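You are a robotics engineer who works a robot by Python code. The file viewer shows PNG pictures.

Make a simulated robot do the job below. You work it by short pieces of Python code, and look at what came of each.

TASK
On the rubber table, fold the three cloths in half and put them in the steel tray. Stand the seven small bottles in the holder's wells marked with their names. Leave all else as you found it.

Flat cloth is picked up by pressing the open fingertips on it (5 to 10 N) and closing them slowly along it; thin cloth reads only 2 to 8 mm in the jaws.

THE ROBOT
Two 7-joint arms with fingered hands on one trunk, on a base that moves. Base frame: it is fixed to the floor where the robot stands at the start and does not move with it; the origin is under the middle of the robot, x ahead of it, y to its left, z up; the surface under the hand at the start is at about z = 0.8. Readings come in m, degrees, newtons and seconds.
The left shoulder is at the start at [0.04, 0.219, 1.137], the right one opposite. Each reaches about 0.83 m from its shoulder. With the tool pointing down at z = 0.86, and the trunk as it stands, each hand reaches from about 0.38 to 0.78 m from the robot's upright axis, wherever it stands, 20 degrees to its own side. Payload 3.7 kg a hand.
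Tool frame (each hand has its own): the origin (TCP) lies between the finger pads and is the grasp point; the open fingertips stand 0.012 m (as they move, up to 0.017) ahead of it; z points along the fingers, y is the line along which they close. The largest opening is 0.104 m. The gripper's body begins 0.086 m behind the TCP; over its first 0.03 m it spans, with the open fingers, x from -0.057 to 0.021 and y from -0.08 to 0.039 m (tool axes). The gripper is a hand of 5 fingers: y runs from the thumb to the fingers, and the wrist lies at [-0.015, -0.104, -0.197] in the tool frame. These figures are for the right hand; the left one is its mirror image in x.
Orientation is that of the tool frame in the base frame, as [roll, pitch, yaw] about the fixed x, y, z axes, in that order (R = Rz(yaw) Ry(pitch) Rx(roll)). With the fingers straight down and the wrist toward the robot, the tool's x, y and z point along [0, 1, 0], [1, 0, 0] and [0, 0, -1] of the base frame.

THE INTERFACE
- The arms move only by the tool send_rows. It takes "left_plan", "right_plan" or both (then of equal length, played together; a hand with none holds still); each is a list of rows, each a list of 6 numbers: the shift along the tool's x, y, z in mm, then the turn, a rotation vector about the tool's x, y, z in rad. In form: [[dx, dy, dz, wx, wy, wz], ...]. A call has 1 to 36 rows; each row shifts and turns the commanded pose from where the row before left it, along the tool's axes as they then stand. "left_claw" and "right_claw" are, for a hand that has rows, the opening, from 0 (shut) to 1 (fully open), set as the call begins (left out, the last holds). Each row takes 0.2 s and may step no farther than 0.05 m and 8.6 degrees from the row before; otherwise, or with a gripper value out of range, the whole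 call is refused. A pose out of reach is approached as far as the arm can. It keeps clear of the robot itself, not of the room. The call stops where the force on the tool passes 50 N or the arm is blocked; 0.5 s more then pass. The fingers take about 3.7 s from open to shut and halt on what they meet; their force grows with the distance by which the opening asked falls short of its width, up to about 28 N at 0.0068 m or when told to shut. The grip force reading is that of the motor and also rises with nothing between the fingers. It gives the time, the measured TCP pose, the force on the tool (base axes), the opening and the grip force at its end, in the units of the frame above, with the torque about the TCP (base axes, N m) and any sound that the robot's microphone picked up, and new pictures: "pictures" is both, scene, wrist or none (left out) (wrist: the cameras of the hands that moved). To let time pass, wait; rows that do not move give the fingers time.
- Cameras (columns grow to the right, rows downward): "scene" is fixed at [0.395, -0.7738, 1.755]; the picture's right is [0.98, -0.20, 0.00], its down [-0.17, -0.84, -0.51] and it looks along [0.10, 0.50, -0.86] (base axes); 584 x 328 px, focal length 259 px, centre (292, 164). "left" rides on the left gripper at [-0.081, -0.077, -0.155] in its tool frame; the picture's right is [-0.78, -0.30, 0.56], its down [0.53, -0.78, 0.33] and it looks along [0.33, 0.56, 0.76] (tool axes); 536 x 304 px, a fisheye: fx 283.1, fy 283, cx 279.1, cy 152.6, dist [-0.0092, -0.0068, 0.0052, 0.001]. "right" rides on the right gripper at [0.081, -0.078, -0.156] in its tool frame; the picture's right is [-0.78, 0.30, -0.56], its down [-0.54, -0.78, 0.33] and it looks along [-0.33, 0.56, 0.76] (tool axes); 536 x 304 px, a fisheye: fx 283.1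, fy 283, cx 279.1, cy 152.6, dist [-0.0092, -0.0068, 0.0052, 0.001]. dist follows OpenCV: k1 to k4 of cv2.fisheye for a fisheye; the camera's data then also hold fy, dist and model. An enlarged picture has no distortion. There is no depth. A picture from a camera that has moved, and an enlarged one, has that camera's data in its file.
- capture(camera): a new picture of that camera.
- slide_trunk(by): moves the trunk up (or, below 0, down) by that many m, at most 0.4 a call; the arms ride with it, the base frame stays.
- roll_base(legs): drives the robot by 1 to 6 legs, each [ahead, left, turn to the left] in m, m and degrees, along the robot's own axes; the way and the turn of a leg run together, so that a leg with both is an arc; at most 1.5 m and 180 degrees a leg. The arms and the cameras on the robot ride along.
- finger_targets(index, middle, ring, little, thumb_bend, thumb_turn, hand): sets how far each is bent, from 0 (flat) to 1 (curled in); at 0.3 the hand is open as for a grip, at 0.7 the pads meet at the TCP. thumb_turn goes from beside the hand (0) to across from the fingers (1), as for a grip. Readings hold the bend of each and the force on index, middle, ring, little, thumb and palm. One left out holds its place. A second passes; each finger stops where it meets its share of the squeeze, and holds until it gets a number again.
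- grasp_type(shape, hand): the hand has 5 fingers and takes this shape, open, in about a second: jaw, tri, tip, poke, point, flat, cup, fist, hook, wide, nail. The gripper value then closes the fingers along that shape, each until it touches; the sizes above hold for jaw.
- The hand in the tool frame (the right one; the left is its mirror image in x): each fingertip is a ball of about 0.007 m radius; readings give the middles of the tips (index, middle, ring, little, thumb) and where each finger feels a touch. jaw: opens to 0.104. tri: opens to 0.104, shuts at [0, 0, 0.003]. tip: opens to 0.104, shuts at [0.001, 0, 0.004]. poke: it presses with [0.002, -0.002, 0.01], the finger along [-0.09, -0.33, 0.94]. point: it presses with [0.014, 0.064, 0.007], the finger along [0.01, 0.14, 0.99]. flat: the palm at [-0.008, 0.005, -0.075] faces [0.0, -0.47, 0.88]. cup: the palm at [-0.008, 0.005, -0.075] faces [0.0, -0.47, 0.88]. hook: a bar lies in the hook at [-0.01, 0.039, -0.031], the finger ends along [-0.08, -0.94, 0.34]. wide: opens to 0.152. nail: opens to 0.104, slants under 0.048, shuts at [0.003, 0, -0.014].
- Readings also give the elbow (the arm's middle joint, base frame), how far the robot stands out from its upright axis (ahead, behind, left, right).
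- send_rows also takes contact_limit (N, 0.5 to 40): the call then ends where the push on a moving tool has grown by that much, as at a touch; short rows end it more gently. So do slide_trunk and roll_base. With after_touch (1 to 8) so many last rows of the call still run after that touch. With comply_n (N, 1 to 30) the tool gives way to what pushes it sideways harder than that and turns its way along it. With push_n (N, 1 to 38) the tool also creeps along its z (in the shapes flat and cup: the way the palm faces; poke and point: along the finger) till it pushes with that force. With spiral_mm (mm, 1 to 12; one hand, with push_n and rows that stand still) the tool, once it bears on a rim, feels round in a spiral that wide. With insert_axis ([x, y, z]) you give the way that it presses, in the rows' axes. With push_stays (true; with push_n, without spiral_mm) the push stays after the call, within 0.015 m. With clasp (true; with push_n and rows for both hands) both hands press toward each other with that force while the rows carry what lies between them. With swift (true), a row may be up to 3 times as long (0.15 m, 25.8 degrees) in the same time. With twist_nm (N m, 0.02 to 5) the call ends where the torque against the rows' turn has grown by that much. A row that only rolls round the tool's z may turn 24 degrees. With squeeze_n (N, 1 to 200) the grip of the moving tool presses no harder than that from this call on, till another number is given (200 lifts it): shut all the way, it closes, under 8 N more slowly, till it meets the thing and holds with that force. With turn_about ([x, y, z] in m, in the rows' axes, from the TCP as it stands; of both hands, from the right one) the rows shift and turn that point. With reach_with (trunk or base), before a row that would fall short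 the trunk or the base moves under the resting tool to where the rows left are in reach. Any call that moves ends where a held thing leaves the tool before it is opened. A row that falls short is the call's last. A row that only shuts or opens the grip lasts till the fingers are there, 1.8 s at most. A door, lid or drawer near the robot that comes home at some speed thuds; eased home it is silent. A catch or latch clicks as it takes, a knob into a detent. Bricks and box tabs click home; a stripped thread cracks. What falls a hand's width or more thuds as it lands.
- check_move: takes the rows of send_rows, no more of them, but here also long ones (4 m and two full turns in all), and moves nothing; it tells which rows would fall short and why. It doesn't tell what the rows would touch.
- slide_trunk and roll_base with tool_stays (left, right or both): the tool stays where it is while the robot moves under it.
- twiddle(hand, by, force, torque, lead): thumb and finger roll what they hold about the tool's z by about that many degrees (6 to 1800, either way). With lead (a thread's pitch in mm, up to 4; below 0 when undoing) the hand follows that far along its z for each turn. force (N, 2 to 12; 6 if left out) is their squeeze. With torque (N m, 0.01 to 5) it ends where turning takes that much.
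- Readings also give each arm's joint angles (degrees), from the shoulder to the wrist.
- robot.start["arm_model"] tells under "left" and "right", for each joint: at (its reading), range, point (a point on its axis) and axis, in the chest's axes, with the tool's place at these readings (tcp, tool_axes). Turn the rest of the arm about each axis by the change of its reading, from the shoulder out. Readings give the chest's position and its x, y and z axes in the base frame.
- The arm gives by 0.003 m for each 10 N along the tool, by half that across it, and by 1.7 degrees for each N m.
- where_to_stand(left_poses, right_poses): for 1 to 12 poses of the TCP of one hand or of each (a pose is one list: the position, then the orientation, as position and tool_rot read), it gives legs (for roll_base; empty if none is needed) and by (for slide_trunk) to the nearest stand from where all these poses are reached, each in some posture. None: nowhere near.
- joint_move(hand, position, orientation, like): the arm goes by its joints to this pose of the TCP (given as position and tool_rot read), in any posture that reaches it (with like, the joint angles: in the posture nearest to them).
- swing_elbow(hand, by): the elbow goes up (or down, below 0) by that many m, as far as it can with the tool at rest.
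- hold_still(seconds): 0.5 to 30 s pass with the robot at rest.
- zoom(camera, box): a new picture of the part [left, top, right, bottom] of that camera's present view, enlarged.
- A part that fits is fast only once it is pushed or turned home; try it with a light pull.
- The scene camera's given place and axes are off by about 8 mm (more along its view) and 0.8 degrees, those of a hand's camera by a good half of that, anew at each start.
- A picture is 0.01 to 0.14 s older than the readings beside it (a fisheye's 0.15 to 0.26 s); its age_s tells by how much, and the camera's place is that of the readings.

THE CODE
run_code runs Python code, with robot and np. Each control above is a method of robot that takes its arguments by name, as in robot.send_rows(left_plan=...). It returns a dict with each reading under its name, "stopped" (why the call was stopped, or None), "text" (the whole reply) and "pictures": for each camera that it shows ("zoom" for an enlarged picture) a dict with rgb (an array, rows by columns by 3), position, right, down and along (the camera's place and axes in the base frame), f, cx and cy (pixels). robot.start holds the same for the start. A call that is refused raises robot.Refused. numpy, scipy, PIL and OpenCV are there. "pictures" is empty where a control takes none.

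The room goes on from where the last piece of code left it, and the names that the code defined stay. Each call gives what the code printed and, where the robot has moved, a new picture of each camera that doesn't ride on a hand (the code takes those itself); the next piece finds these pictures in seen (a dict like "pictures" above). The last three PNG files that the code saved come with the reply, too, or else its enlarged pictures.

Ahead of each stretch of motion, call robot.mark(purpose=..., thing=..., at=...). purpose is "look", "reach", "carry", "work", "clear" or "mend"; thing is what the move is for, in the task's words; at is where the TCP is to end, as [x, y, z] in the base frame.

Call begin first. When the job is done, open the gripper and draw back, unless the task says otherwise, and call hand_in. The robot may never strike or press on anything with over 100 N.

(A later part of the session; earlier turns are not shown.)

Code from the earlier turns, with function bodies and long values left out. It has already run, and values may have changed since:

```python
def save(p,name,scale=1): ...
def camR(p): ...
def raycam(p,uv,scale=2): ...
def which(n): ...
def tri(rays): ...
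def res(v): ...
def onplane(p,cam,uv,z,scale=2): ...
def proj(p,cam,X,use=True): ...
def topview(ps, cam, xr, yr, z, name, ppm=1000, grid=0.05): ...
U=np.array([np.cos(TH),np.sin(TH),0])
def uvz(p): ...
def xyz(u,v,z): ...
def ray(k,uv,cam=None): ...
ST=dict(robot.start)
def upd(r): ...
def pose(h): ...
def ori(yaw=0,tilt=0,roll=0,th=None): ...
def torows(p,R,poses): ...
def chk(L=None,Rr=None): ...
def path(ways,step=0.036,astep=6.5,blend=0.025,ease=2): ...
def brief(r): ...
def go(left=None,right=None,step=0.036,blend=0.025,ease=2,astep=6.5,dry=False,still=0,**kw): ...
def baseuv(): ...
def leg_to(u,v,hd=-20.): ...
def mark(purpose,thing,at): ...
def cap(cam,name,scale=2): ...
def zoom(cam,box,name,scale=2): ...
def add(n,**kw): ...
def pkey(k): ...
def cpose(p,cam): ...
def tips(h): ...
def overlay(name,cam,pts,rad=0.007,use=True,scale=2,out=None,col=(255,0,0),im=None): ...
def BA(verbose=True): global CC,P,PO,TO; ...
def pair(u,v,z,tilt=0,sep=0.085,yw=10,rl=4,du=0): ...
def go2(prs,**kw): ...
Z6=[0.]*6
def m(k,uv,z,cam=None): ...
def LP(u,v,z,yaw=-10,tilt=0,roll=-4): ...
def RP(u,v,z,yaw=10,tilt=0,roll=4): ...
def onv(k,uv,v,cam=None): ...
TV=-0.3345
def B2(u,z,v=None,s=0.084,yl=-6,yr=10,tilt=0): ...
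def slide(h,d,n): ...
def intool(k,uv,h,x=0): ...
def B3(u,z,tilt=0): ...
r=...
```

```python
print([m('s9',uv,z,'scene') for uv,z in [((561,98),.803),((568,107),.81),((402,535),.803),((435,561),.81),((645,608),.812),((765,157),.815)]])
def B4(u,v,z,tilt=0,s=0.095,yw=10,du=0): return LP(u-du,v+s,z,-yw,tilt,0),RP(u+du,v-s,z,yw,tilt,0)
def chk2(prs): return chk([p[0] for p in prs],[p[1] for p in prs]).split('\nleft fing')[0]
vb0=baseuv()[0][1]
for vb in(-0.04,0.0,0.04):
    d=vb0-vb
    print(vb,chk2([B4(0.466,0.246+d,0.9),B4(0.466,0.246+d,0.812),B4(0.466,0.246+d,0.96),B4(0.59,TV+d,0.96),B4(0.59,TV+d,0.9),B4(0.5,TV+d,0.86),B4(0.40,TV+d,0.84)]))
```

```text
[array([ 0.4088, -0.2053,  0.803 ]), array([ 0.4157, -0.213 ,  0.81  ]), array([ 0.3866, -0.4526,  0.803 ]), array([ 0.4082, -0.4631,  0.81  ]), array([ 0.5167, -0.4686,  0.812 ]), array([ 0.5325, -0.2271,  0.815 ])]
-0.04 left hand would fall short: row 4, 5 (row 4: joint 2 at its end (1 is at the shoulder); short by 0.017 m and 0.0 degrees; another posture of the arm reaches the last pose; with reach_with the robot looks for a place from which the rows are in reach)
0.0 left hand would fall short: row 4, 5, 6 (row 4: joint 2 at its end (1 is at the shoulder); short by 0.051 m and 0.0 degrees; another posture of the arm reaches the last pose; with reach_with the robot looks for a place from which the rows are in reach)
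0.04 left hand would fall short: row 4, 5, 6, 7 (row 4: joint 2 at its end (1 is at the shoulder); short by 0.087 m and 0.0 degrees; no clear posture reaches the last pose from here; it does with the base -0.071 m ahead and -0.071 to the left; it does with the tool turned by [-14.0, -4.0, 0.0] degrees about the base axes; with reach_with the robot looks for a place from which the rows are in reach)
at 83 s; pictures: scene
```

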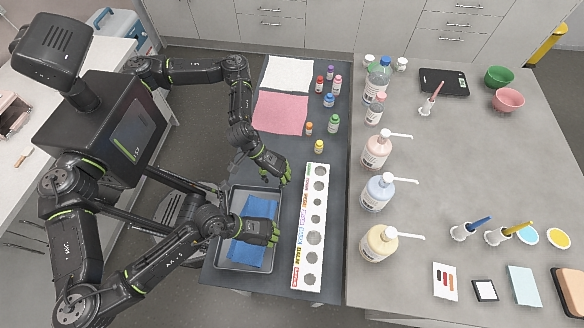

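```python
PU,PV=0.463,0.246
mark('reach','pink cloth',xyz(PU,PV,0.814))
r=upd(robot.roll_base(legs=[leg_to(-0.027,0.22)]));print(brief(r),baseuv())
r=go2([B4(PU+0.005,PV-0.01,0.89),B4(PU,PV,0.86),B4(PU,PV,0.819)],left_claw=0.82,right_claw=0.82,squeeze_n=20,blend=0.012)
r=upd(robot.send_rows(left_plan=[Z6]*6,right_plan=[Z6]*6,push_n=9.5));print(brief(r))
for h in('left','right'):print([uvz(t+TO[h][:3]).round(4) for t in tips(h)])
zoom('scene',[235,75,325,145],'s9');cap('left','La');cap('right','Ra')
```

```text
t=85.9 stopped=None
 left uvz=[0.5115 0.1867 0.9501] rot=[-179.6, 4.0, 62.2] F(uvz)=[0.2 0.2 0.2] w=0.0354 g=0.1 ff=[0.1, 0.0, 0.0, 0.0, 0.1, 0.0]
 right uvz=[0.5052 0.0182 0.9489] rot=[179.8, -3.9, 80.7] F(uvz)=[ 0.1  0.1 -0.5] w=0.0370 g=0.2 ff=[0.0, 0.0, 0.0, 0.1, 0.0, 0.0] (array([-0.03093205,  0.21743346]), -19.4)
t=88.7 stopped=None
 left uvz=[0.4655 0.3402 0.8189] rot=[179.9, 0.2, 60.1] F(uvz)=[0.2 0.2 0.2] w=0.0864 g=0.2 ff=[0.1, 0.0, 0.1, 0.0, 0.0, 0.0]
 right uvz=[0.4596 0.1509 0.8177] rot=[179.9, -0.1, 80.1] F(uvz)=[-0.4  0.1  0.2] w=0.0853 g=0.1 ff=[0.0, 0.0, 0.0, 0.1, 0.1, 0.0]
t=90.4 stopped=None
 left uvz=[0.4659 0.3398 0.8154] rot=[179.4, 0.2, 60.1] F(uvz)=[-0.6  0.8  8.8] w=0.0840 g=0.0 ff=[0.0, 0.0, 0.1, 0.0, 0.0, 0.0]
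 right uvz=[0.4601 0.1508 0.8127] rot=[179.5, -0.1, 80.0] F(uvz)=[-1.4 -1.1 10.4] w=0.0861 g=0.0 ff=[0.1, 0.1, 0.0, 0.0, 0.0, 0.0]
[array([0.5107, 0.3269, 0.8128]), array([0.5141, 0.3431, 0.8123]), array([0.517 , 0.3588, 0.8149]), array([0.5194, 0.3747, 0.8312]), array([0.4129, 0.3497, 0.8108])]
[array([0.5104, 0.1662, 0.8112]), array([0.5137, 0.1494, 0.8107]), array([0.518 , 0.1326, 0.8138]), array([0.52  , 0.1189, 0.8295]), array([0.4137, 0.1409, 0.8104])]
at 90 s; pictures: scene, s9.png, La.png, Ra.png
```

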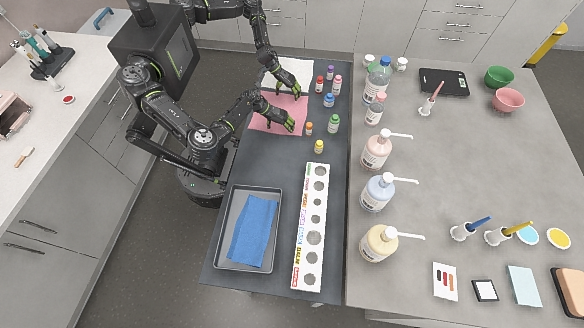

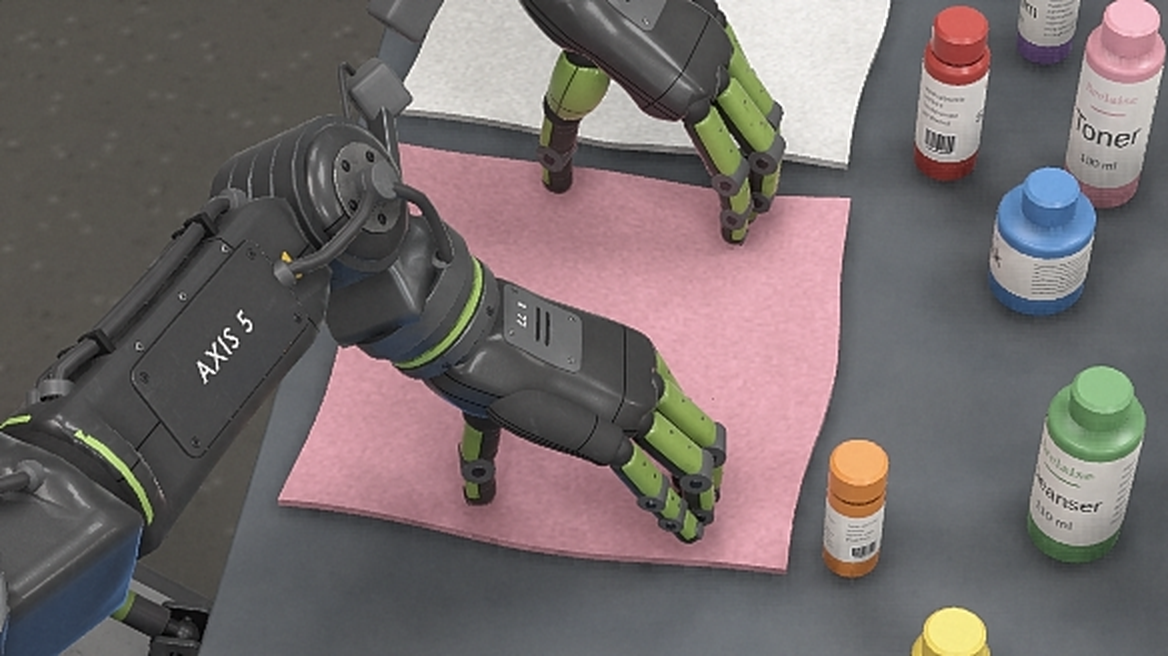

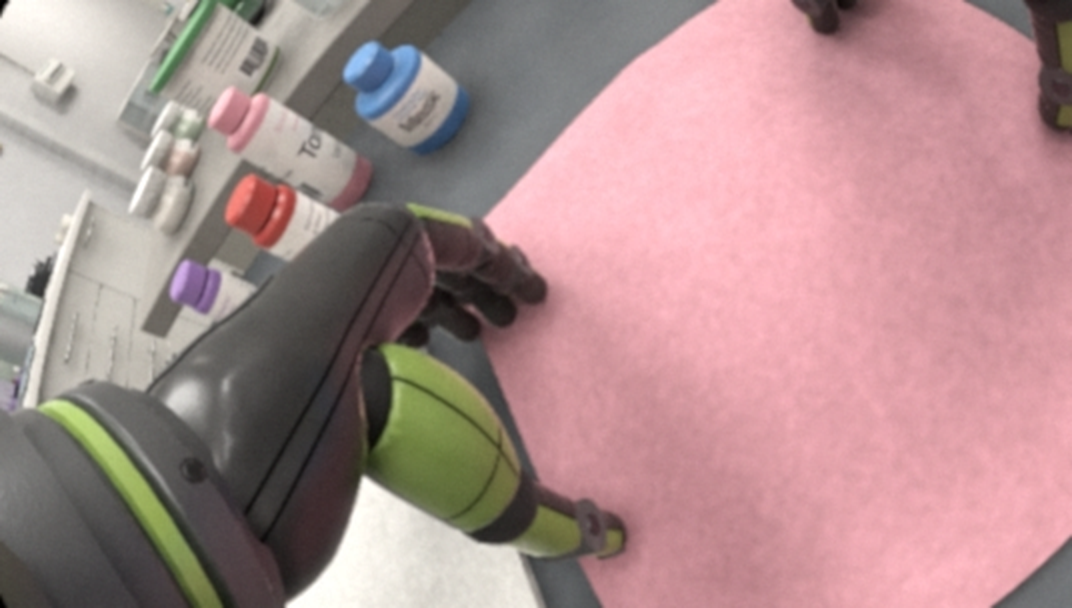

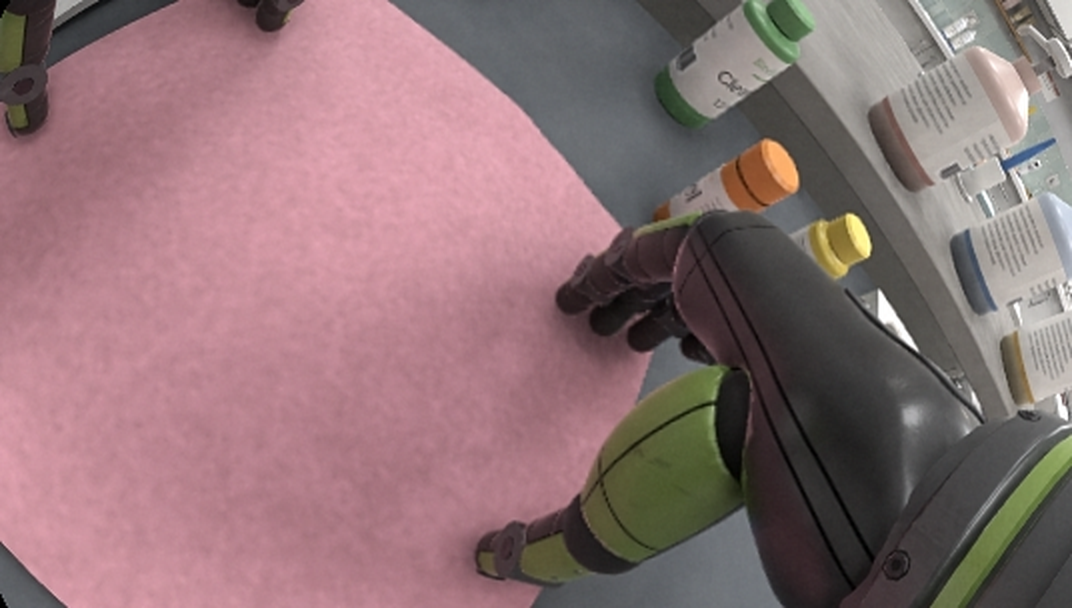

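```python
mark('work','pink cloth',xyz(PU,PV,0.814))
r=upd(robot.send_rows(left_plan=[Z6]*2,right_plan=[Z6]*2,push_n=9.5,left_claw=0.2,right_claw=0.2,squeeze_n=20));print(brief(r))
for h in('left','right'):print([uvz(t+TO[h][:3]).round(4) for t in tips(h)])
zoom('scene',[235,75,325,145],'s9');cap('left','La');cap('right','Ra')
```

```text
t=92.3 stopped=None
 left uvz=[0.468  0.3388 0.8145] rot=[179.2, 0.3, 60.0] F(uvz)=[ 1.6 -1.8  9.9] w=0.0292 g=19.4 ff=[0.0, 0.1, 0.0, 0.1, 0.0, 0.0]
 right uvz=[0.4617 0.1511 0.8114] rot=[179.8, -0.2, 80.2] F(uvz)=[2.8 2.  5.9] w=0.0338 g=20.2 ff=[0.0, 0.0, 0.1, 0.0, 0.0, 0.0]
[array([0.4769, 0.3323, 0.8126]), array([0.4973, 0.3448, 0.8116]), array([0.4905, 0.3628, 0.8151]), array([0.4941, 0.3781, 0.8267]), array([0.458 , 0.3393, 0.8154])]
[array([0.4748, 0.16  , 0.8115]), array([0.4939, 0.146 , 0.8105]), array([0.4917, 0.1288, 0.8126]), array([0.4969, 0.1142, 0.8246]), array([0.453 , 0.1503, 0.8139])]
at 94 s; pictures: scene, s9.png, La.png, Ra.png
```

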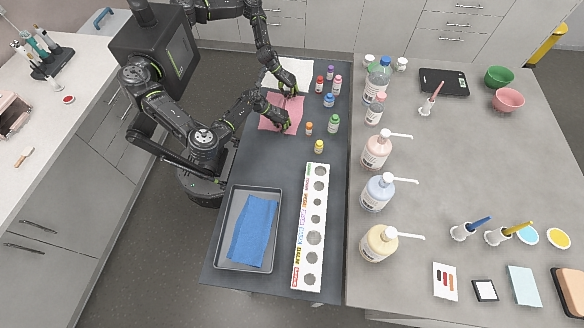

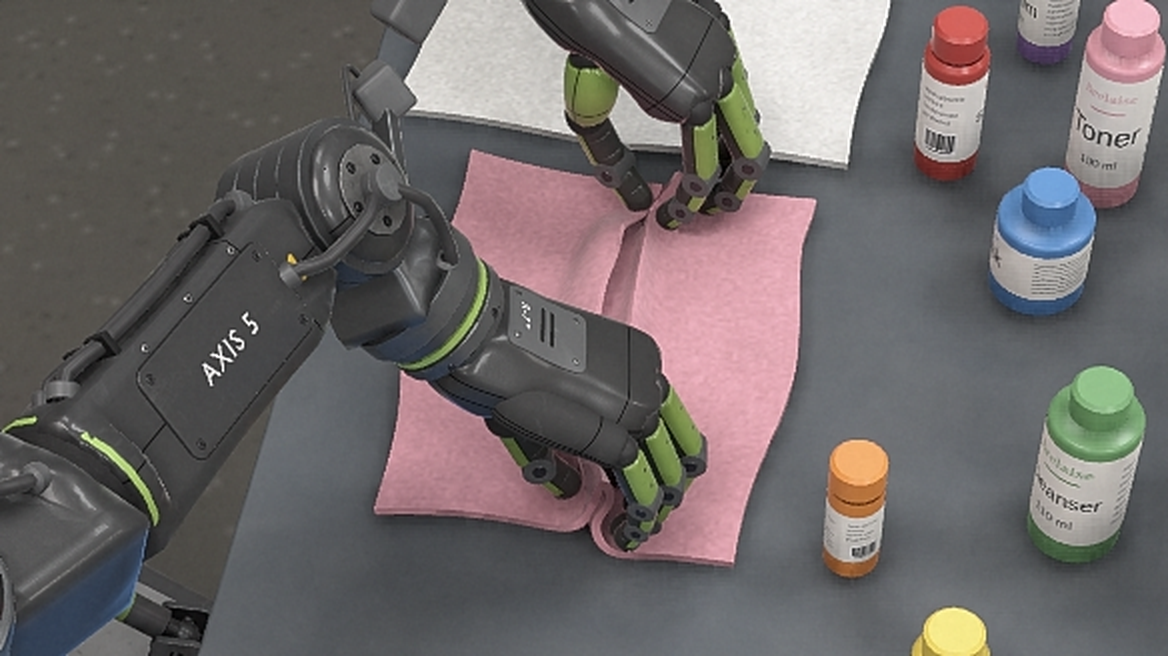

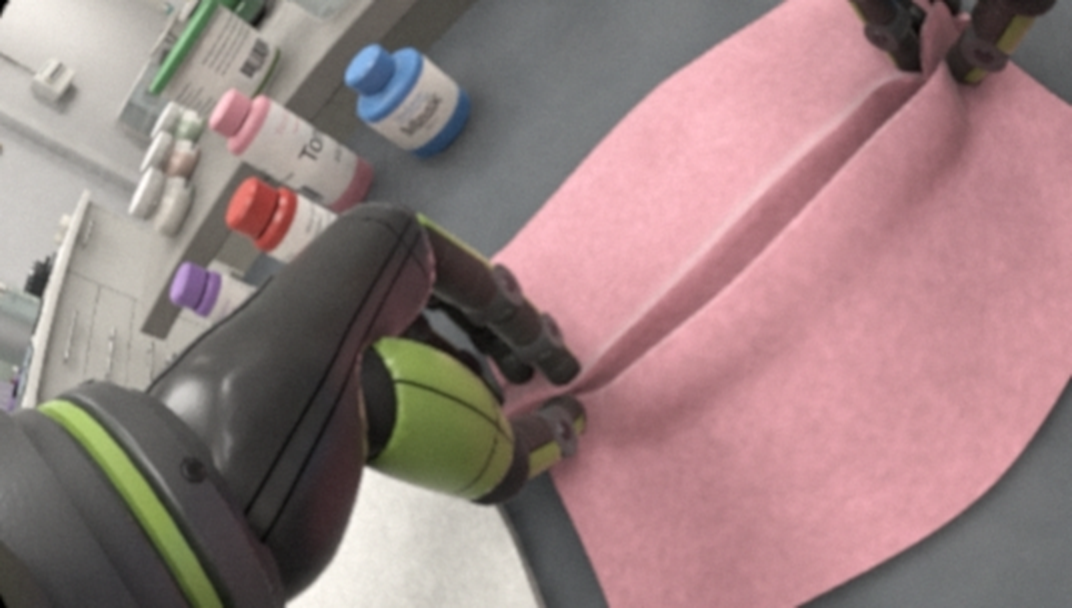

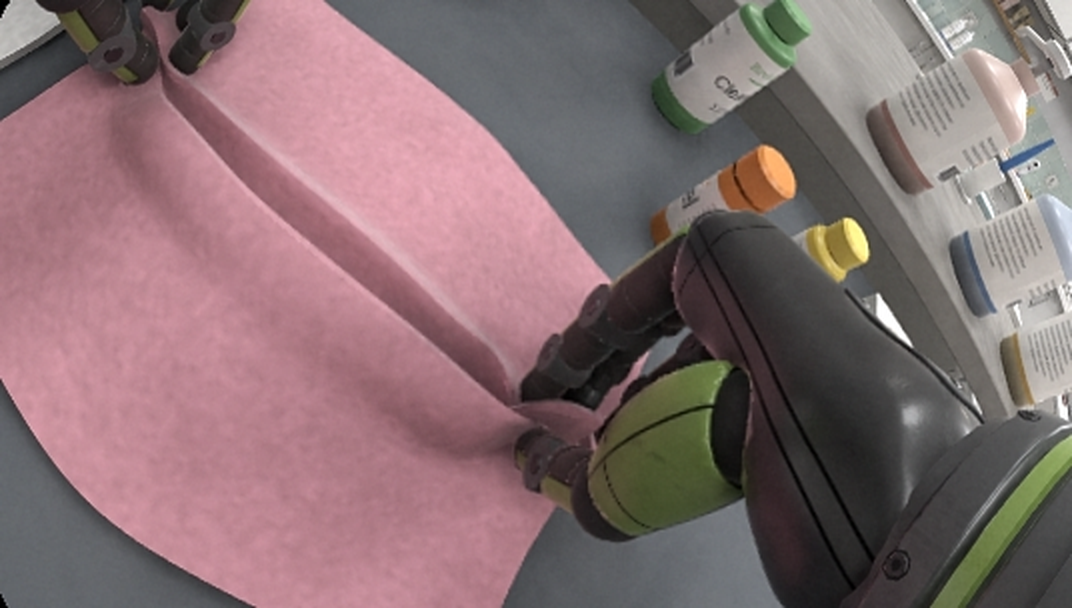

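```python
zoom('left',[410,0,536,70],'l9');zoom('right',[20,0,150,80],'r9');zoom('scene',[268,115,300,140],'s8')
```

```text
at 94 s; pictures: l9.png, r9.png, s8.png
```

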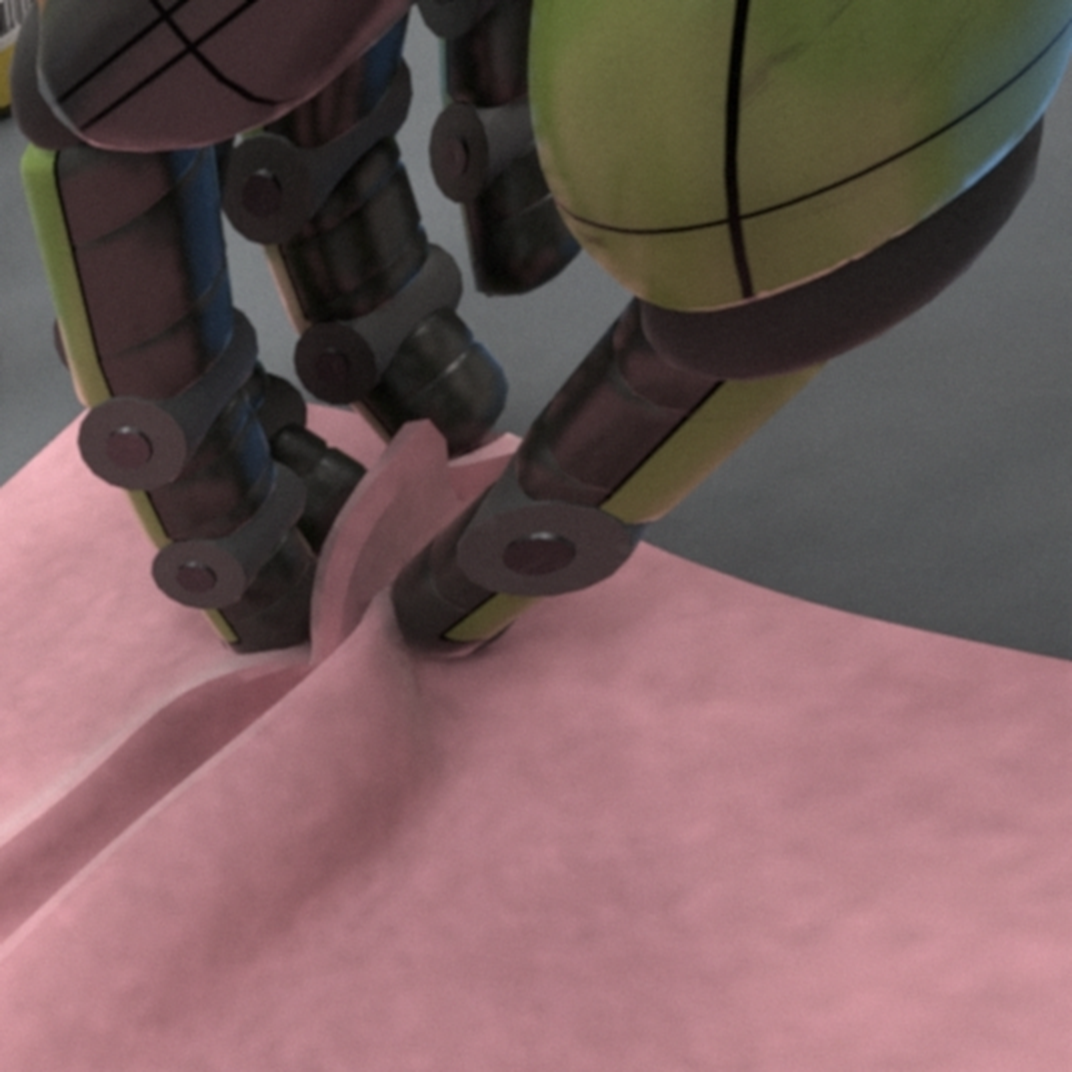

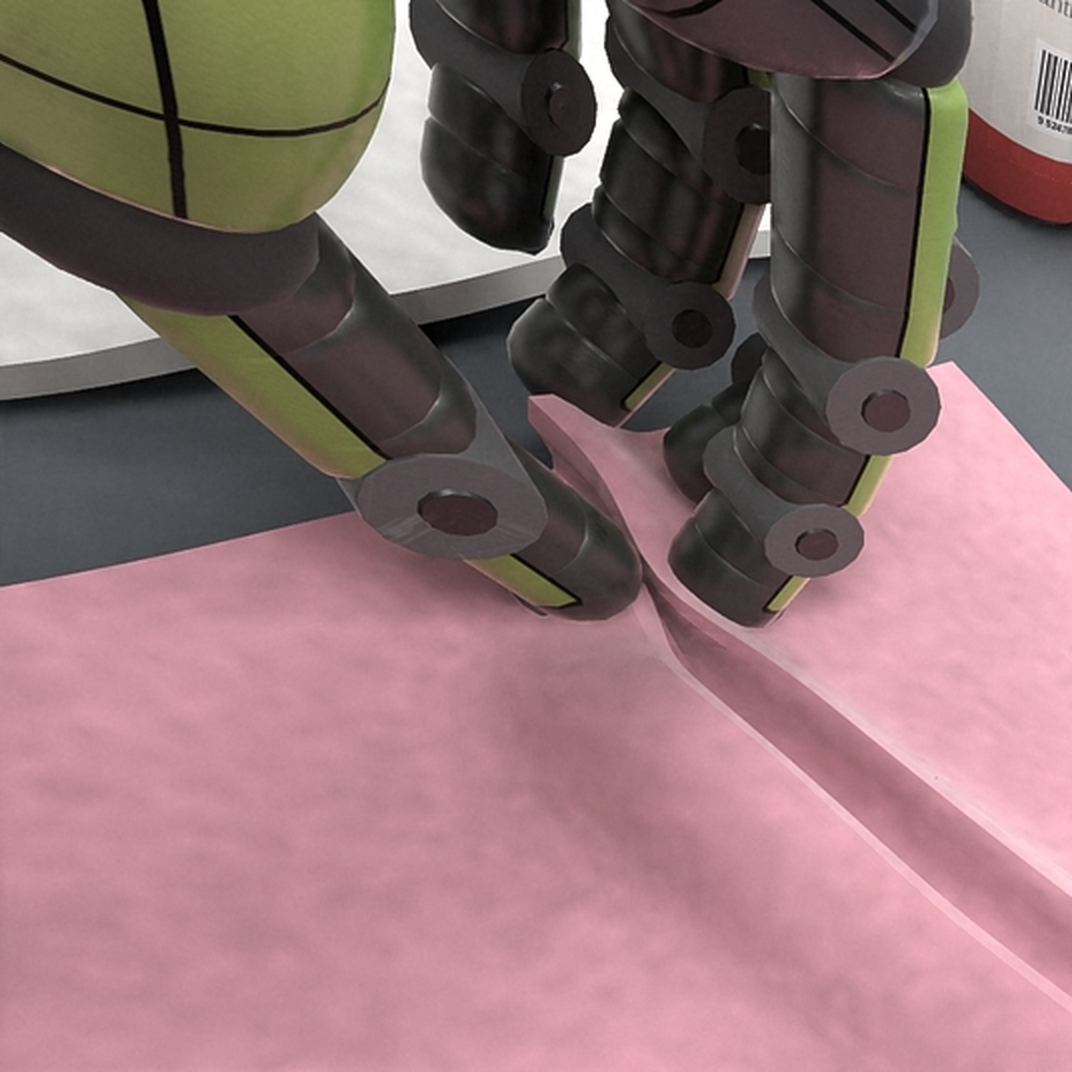

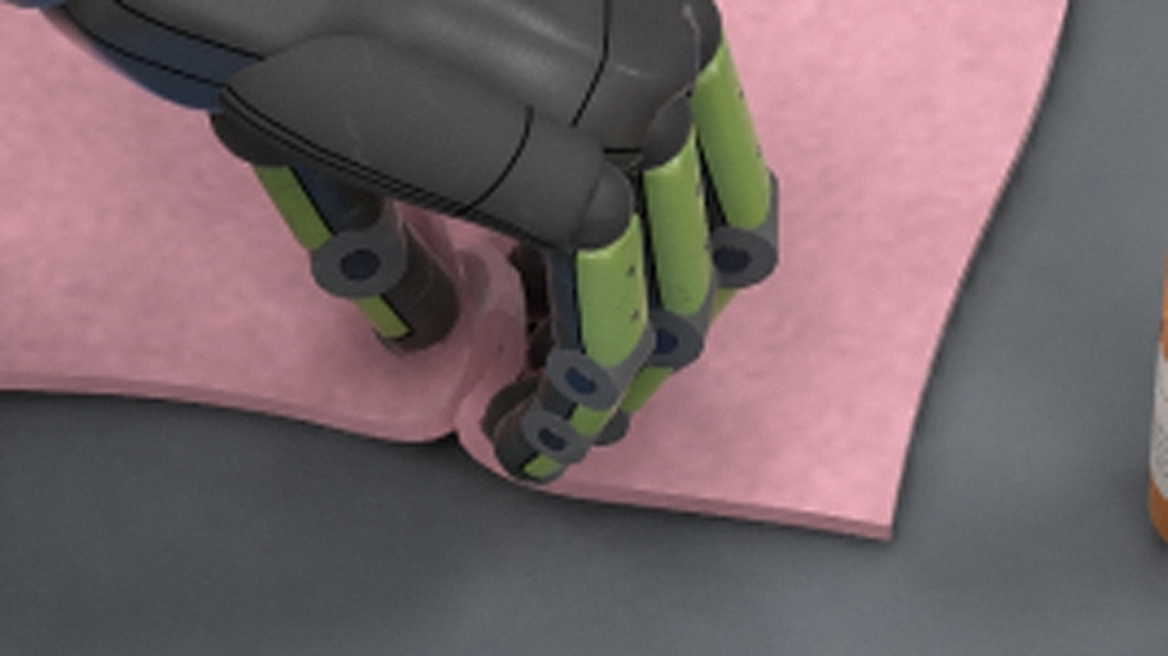

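```python
for n,uv in dict(NL=(472,151),FL=(815,199),FR=(734,562),NR=(375,509)).items(): print(n,m('s9',uv,0.797,'scene'))
for z in(0.805,0.815,0.825):
    print(z,'near',m('s9',(604,300),z,'scene'),m('Ra',(290,227),z),'far',m('s9',(638,300),z,'scene'),m('Ra',(310,188),z))
```

```text
NL [0.3663 0.3726 0.797 ]
FL [0.5563 0.3673 0.797 ]
FR [0.549  0.1187 0.797 ]
NR [0.3686 0.1225 0.797 ]
0.805 near [0.458  0.2697 0.805 ] [0.4566 0.2576 0.805 ] far [0.4754 0.2726 0.805 ] [0.4724 0.2632 0.805 ]
0.815 near [0.4598 0.2606 0.815 ] [0.4515 0.2551 0.815 ] far [0.4771 0.2634 0.815 ] [0.4664 0.2604 0.815 ]
0.825 near [0.4617 0.2514 0.825 ] [0.4464 0.2527 0.825 ] far [0.4788 0.2542 0.825 ] [0.4604 0.2576 0.825 ]
at 94 s; pictures: none, as the robot has not moved
```

```python
mark('mend','pink cloth',xyz(PU,PV,0.814))
r=upd(robot.send_rows(left_plan=[Z6]*2,right_plan=[Z6]*2,push_n=8,left_claw=0.84,right_claw=0.84,squeeze_n=200));print(brief(r))
for h in('left','right'):print([uvz(t+TO[h][:3]).round(4) for t in tips(h)])
zoom('scene',[235,75,325,145],'s9');cap('left','La');cap('right','Ra')
```

```text
t=95.0 stopped=None
 left uvz=[0.4643 0.3391 0.8152] rot=[179.4, 0.3, 60.0] F(uvz)=[-3.1  0.   8. ] w=0.0875 g=0.1 ff=[0.0, 0.0, 0.1, 0.1, 0.0, 0.0]
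 right uvz=[0.4583 0.151  0.8138] rot=[179.9, -0.2, 80.1] F(uvz)=[-4.6 -0.5 12.8] w=0.0853 g=20.0 ff=[0.0, 0.0, 0.1, 0.0, 0.1, 0.1]
[array([0.5198, 0.323 , 0.8144]), array([0.5149, 0.3408, 0.8121]), array([0.517 , 0.359 , 0.8153]), array([0.519 , 0.373 , 0.8312]), array([0.4067, 0.3514, 0.8122])]
[array([0.5001, 0.1653, 0.8087]), array([0.5099, 0.1489, 0.8112]), array([0.5125, 0.1337, 0.8148]), array([0.5161, 0.118 , 0.8299]), array([0.4226, 0.1445, 0.8099])]
at 95 s; pictures: scene, s9.png, La.png, Ra.png
```

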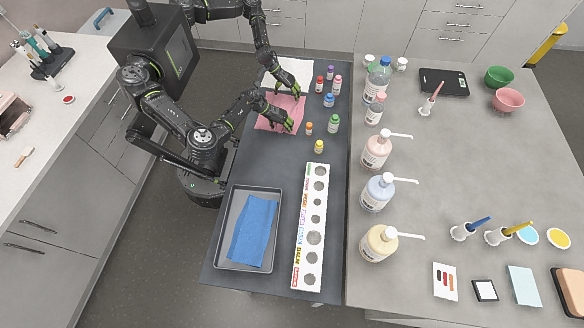

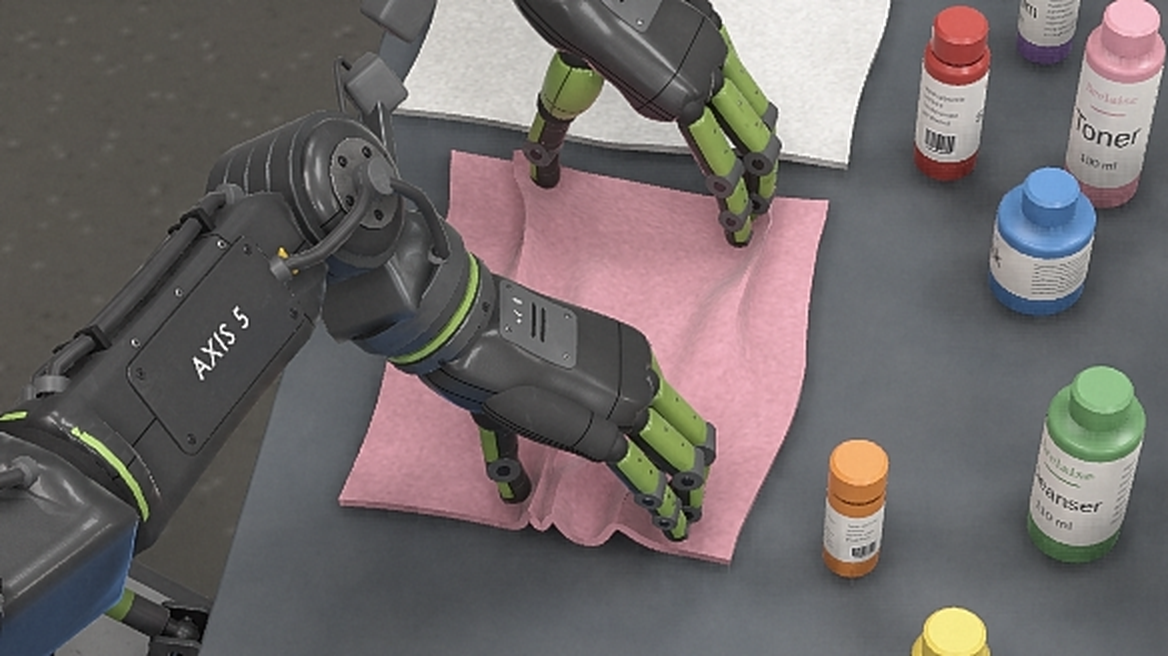

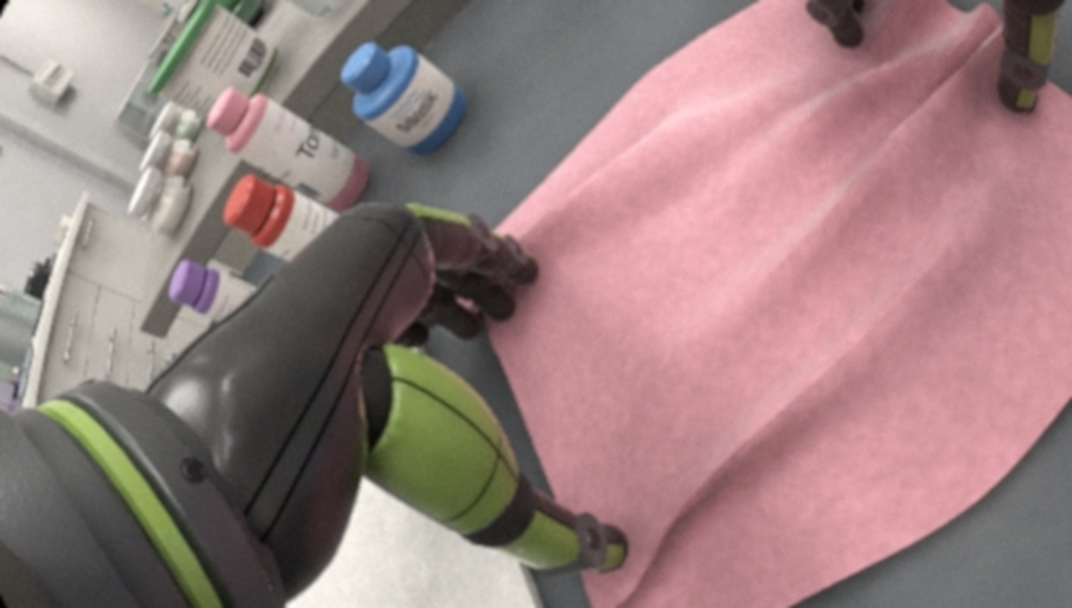

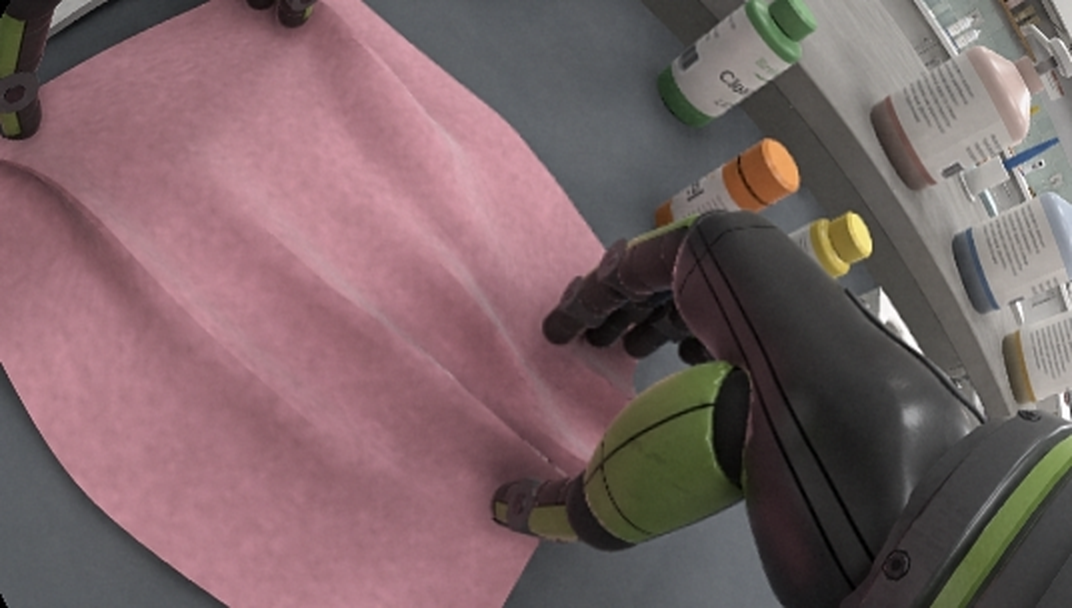

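```python
r=upd(robot.send_rows(right_plan=[Z6]*4,push_n=6,right_claw=1.0));print(brief(r))
print([uvz(t+TO['right'][:3]).round(4) for t in tips('right')])
zoom('scene',[235,75,325,145],'s9');cap('left','La');zoom('scene',[255,112,305,142],'s8')
```

```text
t=97.4 stopped=None
 left uvz=[0.4649 0.3383 0.8157] rot=[179.4, 0.3, 60.0] F(uvz)=[-1.2 -0.7  8.6] w=0.0877 g=10.4 ff=[0.1, 0.1, 0.1, 0.0, 0.0, 0.0]
 right uvz=[0.4594 0.1505 0.8112] rot=[179.5, -0.1, 80.0] F(uvz)=[-2.4 -0.8  8.5] w=0.0972 g=0.1 ff=[0.0, 0.1, 0.0, 0.0, 0.0, 0.0]
[array([0.5203, 0.167 , 0.8101]), array([0.5258, 0.1512, 0.81  ]), array([0.5256, 0.1333, 0.812 ]), array([0.5274, 0.1189, 0.8314]), array([0.4032, 0.1412, 0.8111])]
at 98 s; pictures: scene, s9.png, La.png, s8.png
```

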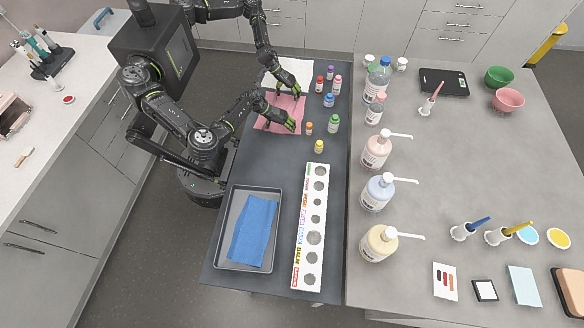

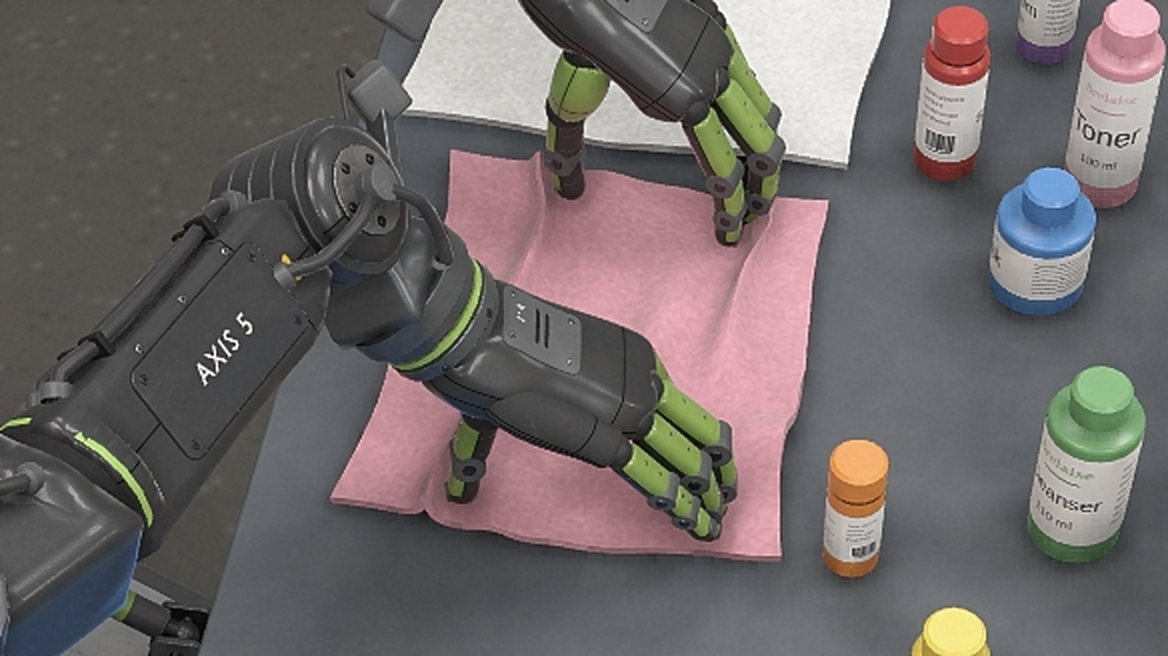

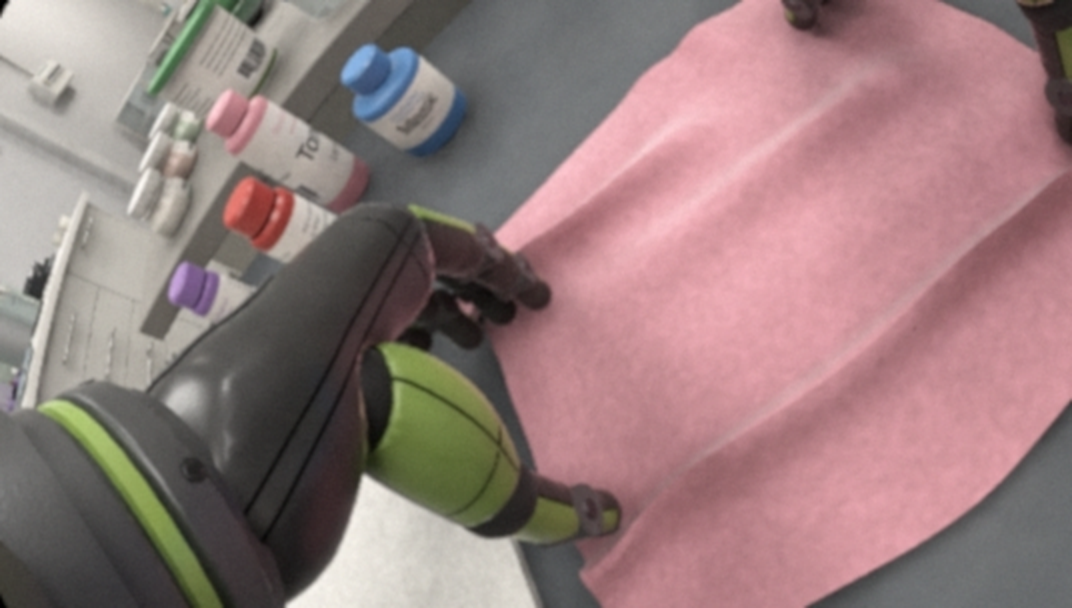

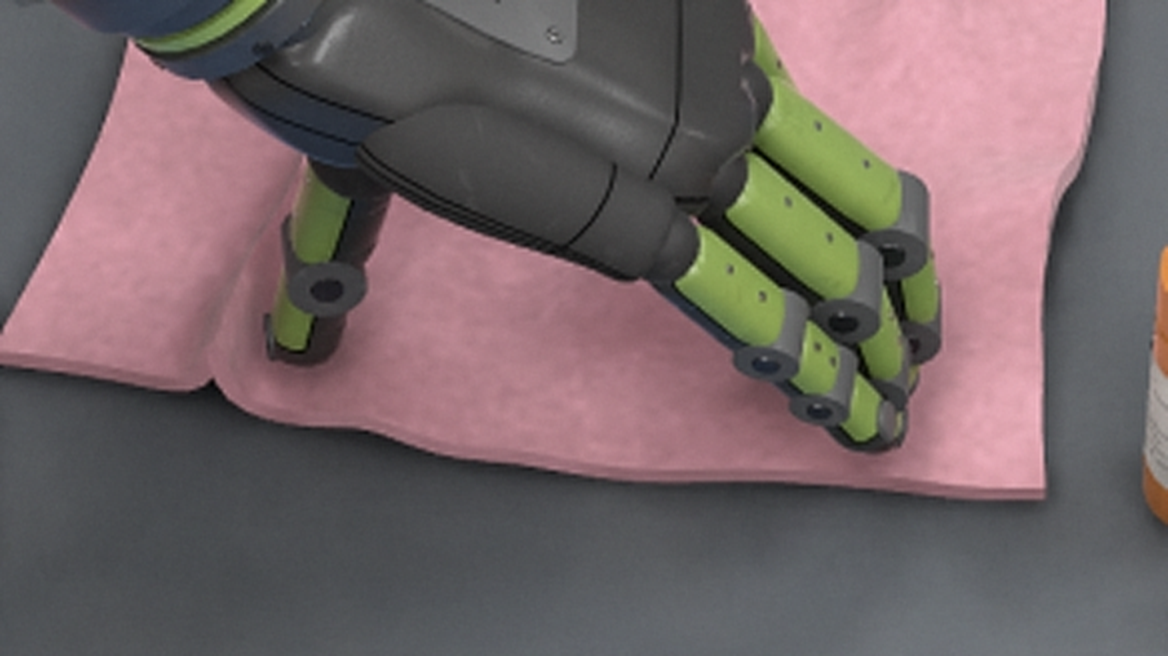

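```python
print(m('s9',(780,556),.797,'scene'),m('s9',(828,200),.797,'scene'),m('s9',(332,495),.797,'scene'),m('s9',(451,150),.797,'scene'))
PU=0.454
r=go2([B4(0.46,PV,0.838,s=0.092)],step=0.015,ease=1)
for h in('left','right'): r=upd(robot.grasp_type(shape='tip',hand=h))
print(brief(r));print(ST['left_fingertips'],ST['left_bend']);print(ST['right_fingertips'],ST['right_bend'])
zoom('scene',[235,75,325,145],'s9');cap('left','La');cap('right','Ra')
```

```text
[0.5707 0.1259 0.797 ] [0.5634 0.3677 0.797 ] [0.3456 0.1277 0.797 ] [0.3548 0.3715 0.797 ]
t=99.0 stopped=stopped in row 3 (left hand): the held thing left the tool; the commanded pose is now the measured one
 left uvz=[0.4627 0.3393 0.8333] rot=[-179.7, -0.2, 60.0] F(uvz)=[0.  0.  0.1] w=0.0845 g=0.1 ff=[0.0, 0.1, 0.0, 0.1, 0.0, 0.0]
 right uvz=[0.4573 0.1537 0.8334] rot=[-179.7, -0.1, 80.1] F(uvz)=[ 0.3  0.1 -0.2] w=0.0983 g=0.0 ff=[0.1, 0.1, 0.1, 0.1, 0.0, 0.0]
t=101.0 stopped=None
 left uvz=[0.4629 0.3391 0.8331] rot=[-179.7, -0.1, 59.9] F(uvz)=[ 0.1 -0.1  0.1] w=0.1018 g=0.0 ff=[0.0, 0.1, 0.0, 0.1, 0.0, 0.0]
 right uvz=[0.4573 0.1537 0.8333] rot=[-179.7, -0.1, 80.1] F(uvz)=[ 0.2 -0.  -0.1] w=0.0961 g=0.0 ff=[0.1, 0.0, 0.1, 0.1, 0.0, 0.1]
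[[-0.0004, 0.0567, 0.0023], [0.0095, -0.0032, -0.0466], [0.0251, -0.0068, -0.0547], [0.037, -0.0087, -0.0618], [0.0002, -0.0589, 0.001]] [0.31, 0.93, 0.95, 0.96, 0.3, 0.97]
[[0.0006, 0.0583, 0.0023], [-0.0094, -0.0045, -0.0455], [-0.0256, -0.0074, -0.0501], [-0.0366, -0.0083, -0.0542], [-0.0003, -0.0597, 0.0021]] [0.32, 0.92, 0.92, 0.91, 0.33, 0.97]
at 104 s; pictures: scene, s9.png, La.png, Ra.png
```

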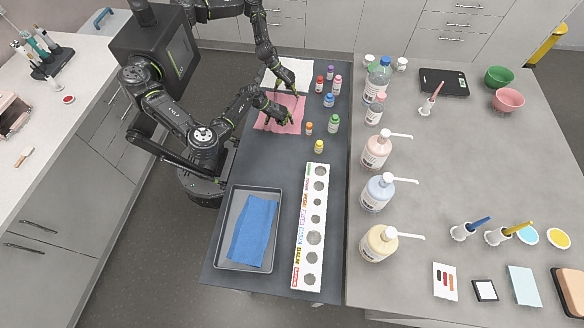

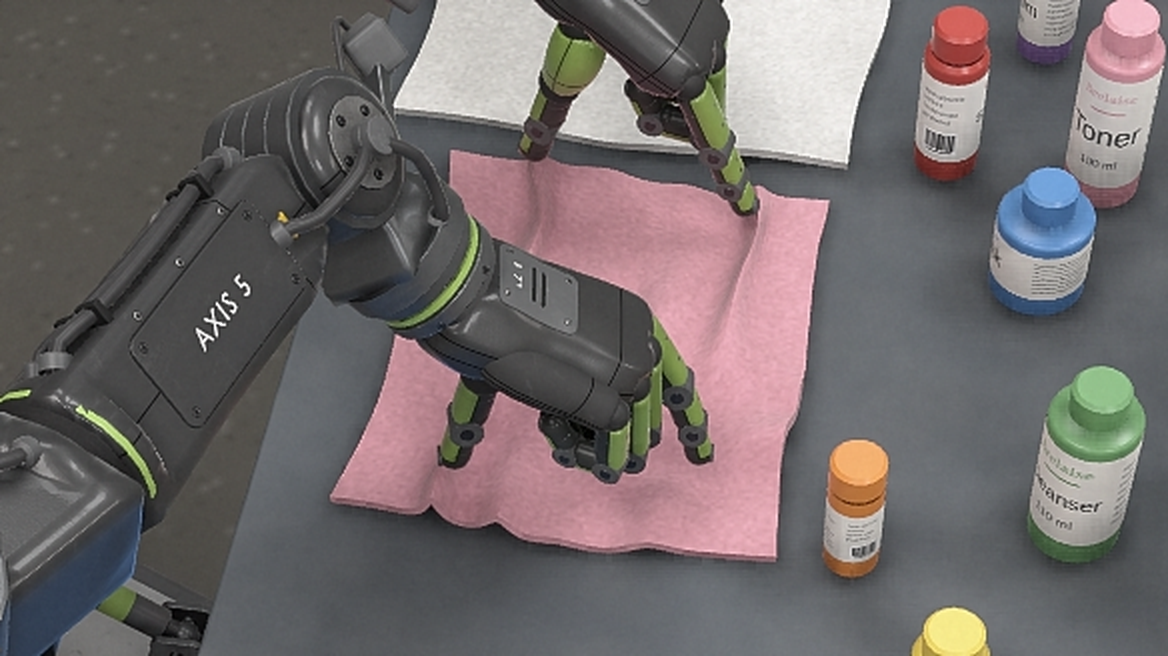

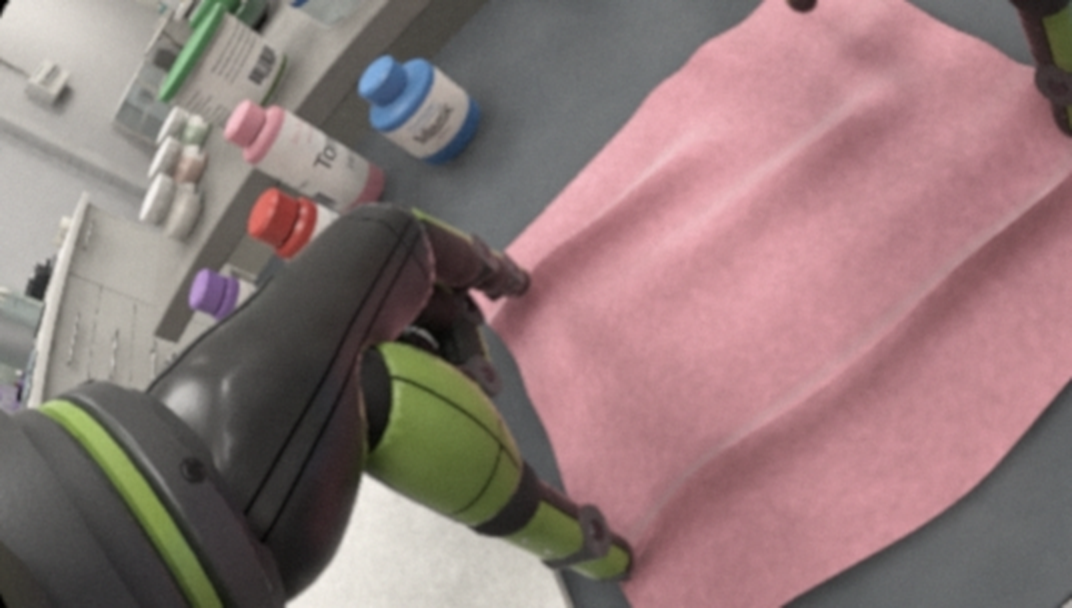

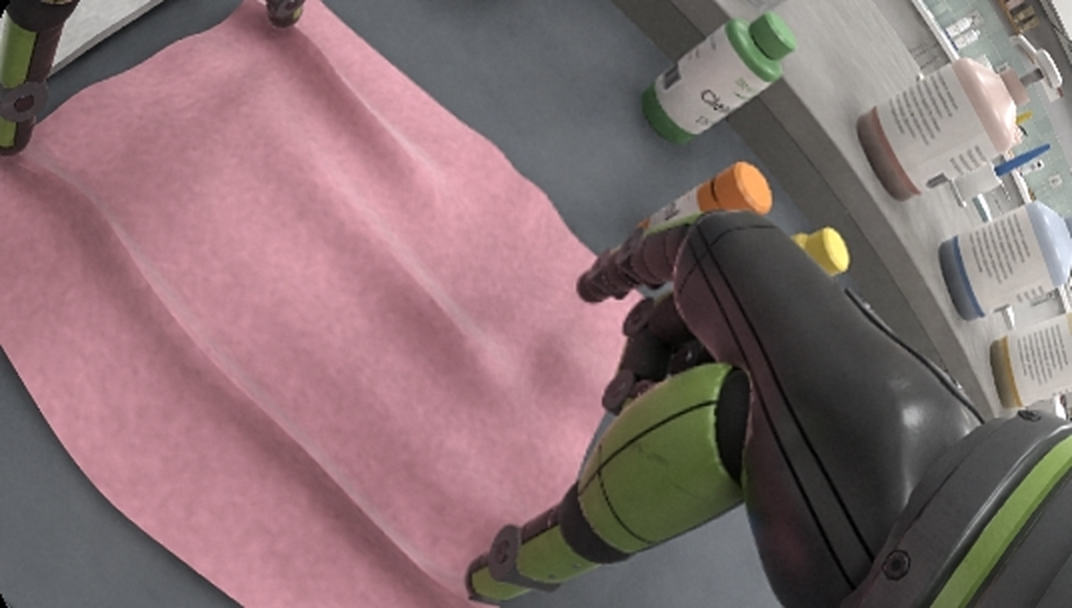

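```python
mark('reach','pink cloth',xyz(0.453,PV,0.814))
r=go2([B4(0.4535,PV,0.83,s=0.092,du=-0.0055),B4(0.4535,PV,0.819,s=0.092,du=-0.0055)],step=0.0025,ease=1,blend=0.001,left_claw=0.47,right_claw=0.47)
r=upd(robot.send_rows(left_plan=[Z6]*5,right_plan=[Z6]*5,push_n=7));print(brief(r))
for h in('left','right'):print([uvz(t+TO[h][:3]).round(4) for t in tips(h)[[0,4]]])
mark('work','pink cloth',xyz(0.453,PV,0.814))
r=upd(robot.send_rows(left_plan=[Z6]*2,right_plan=[Z6]*2,push_n=7,left_claw=0.0,right_claw=0.0,squeeze_n=15));print(brief(r))
for h in('left','right'):print([uvz(t+TO[h][:3]).round(4) for t in tips(h)[[0,4]]])
zoom('scene',[235,75,325,145],'s9');zoom('left',[410,0,536,70],'l9');zoom('right',[20,0,150,80],'r9')
```

```text
t=106.4 stopped=None
 left uvz=[0.4605 0.3373 0.8193] rot=[-179.6, -0.1, 59.9] F(uvz)=[ 0.1 -0.1 -0.1] w=0.0483 g=0.0 ff=[0.0, 0.0, 0.0, 0.0, 0.1, 0.1]
 right uvz=[0.4441 0.1535 0.8181] rot=[179.9, -0.1, 80.1] F(uvz)=[-0.3 -0.   0. ] w=0.0481 g=0.1 ff=[0.0, 0.0, 0.0, 0.1, 0.0, 0.0]
t=107.9 stopped=None
 left uvz=[0.461  0.3373 0.8156] rot=[179.8, -0.1, 60.0] F(uvz)=[-0.8  0.9  7.4] w=0.0489 g=0.1 ff=[0.0, 0.0, 0.1, 0.1, 0.0, 0.0]
 right uvz=[0.4449 0.1543 0.8133] rot=[179.9, -0.3, 80.1] F(uvz)=[-0.2 -0.1  8.1] w=0.0483 g=0.0 ff=[0.0, 0.1, 0.0, 0.1, 0.1, 0.1]
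[array([0.4896, 0.3324, 0.8121]), array([0.4261, 0.3437, 0.8118])]
[array([0.4784, 0.1601, 0.8107]), array([0.4158, 0.1492, 0.8112])]
t=110.4 stopped=None
 left uvz=[0.461  0.3362 0.8144] rot=[179.8, 0.0, 59.9] F(uvz)=[-0.3 -1.7  8.7] w=0.0184 g=14.4 ff=[0.0, 0.1, 0.0, 0.0, 0.1, 0.0]
 right uvz=[0.4427 0.154  0.8132] rot=[179.9, -0.3, 80.2] F(uvz)=[-3.2  0.2  8.8] w=0.0124 g=15.0 ff=[0.0, 0.0, 0.0, 0.0, 0.0, 0.1]
[array([0.4689, 0.3335, 0.8121]), array([0.4499, 0.3385, 0.8146])]
[array([0.4436, 0.157 , 0.8149]), array([0.4263, 0.1507, 0.813 ])]
at 110 s; pictures: scene, s9.png, l9.png, r9.png
```

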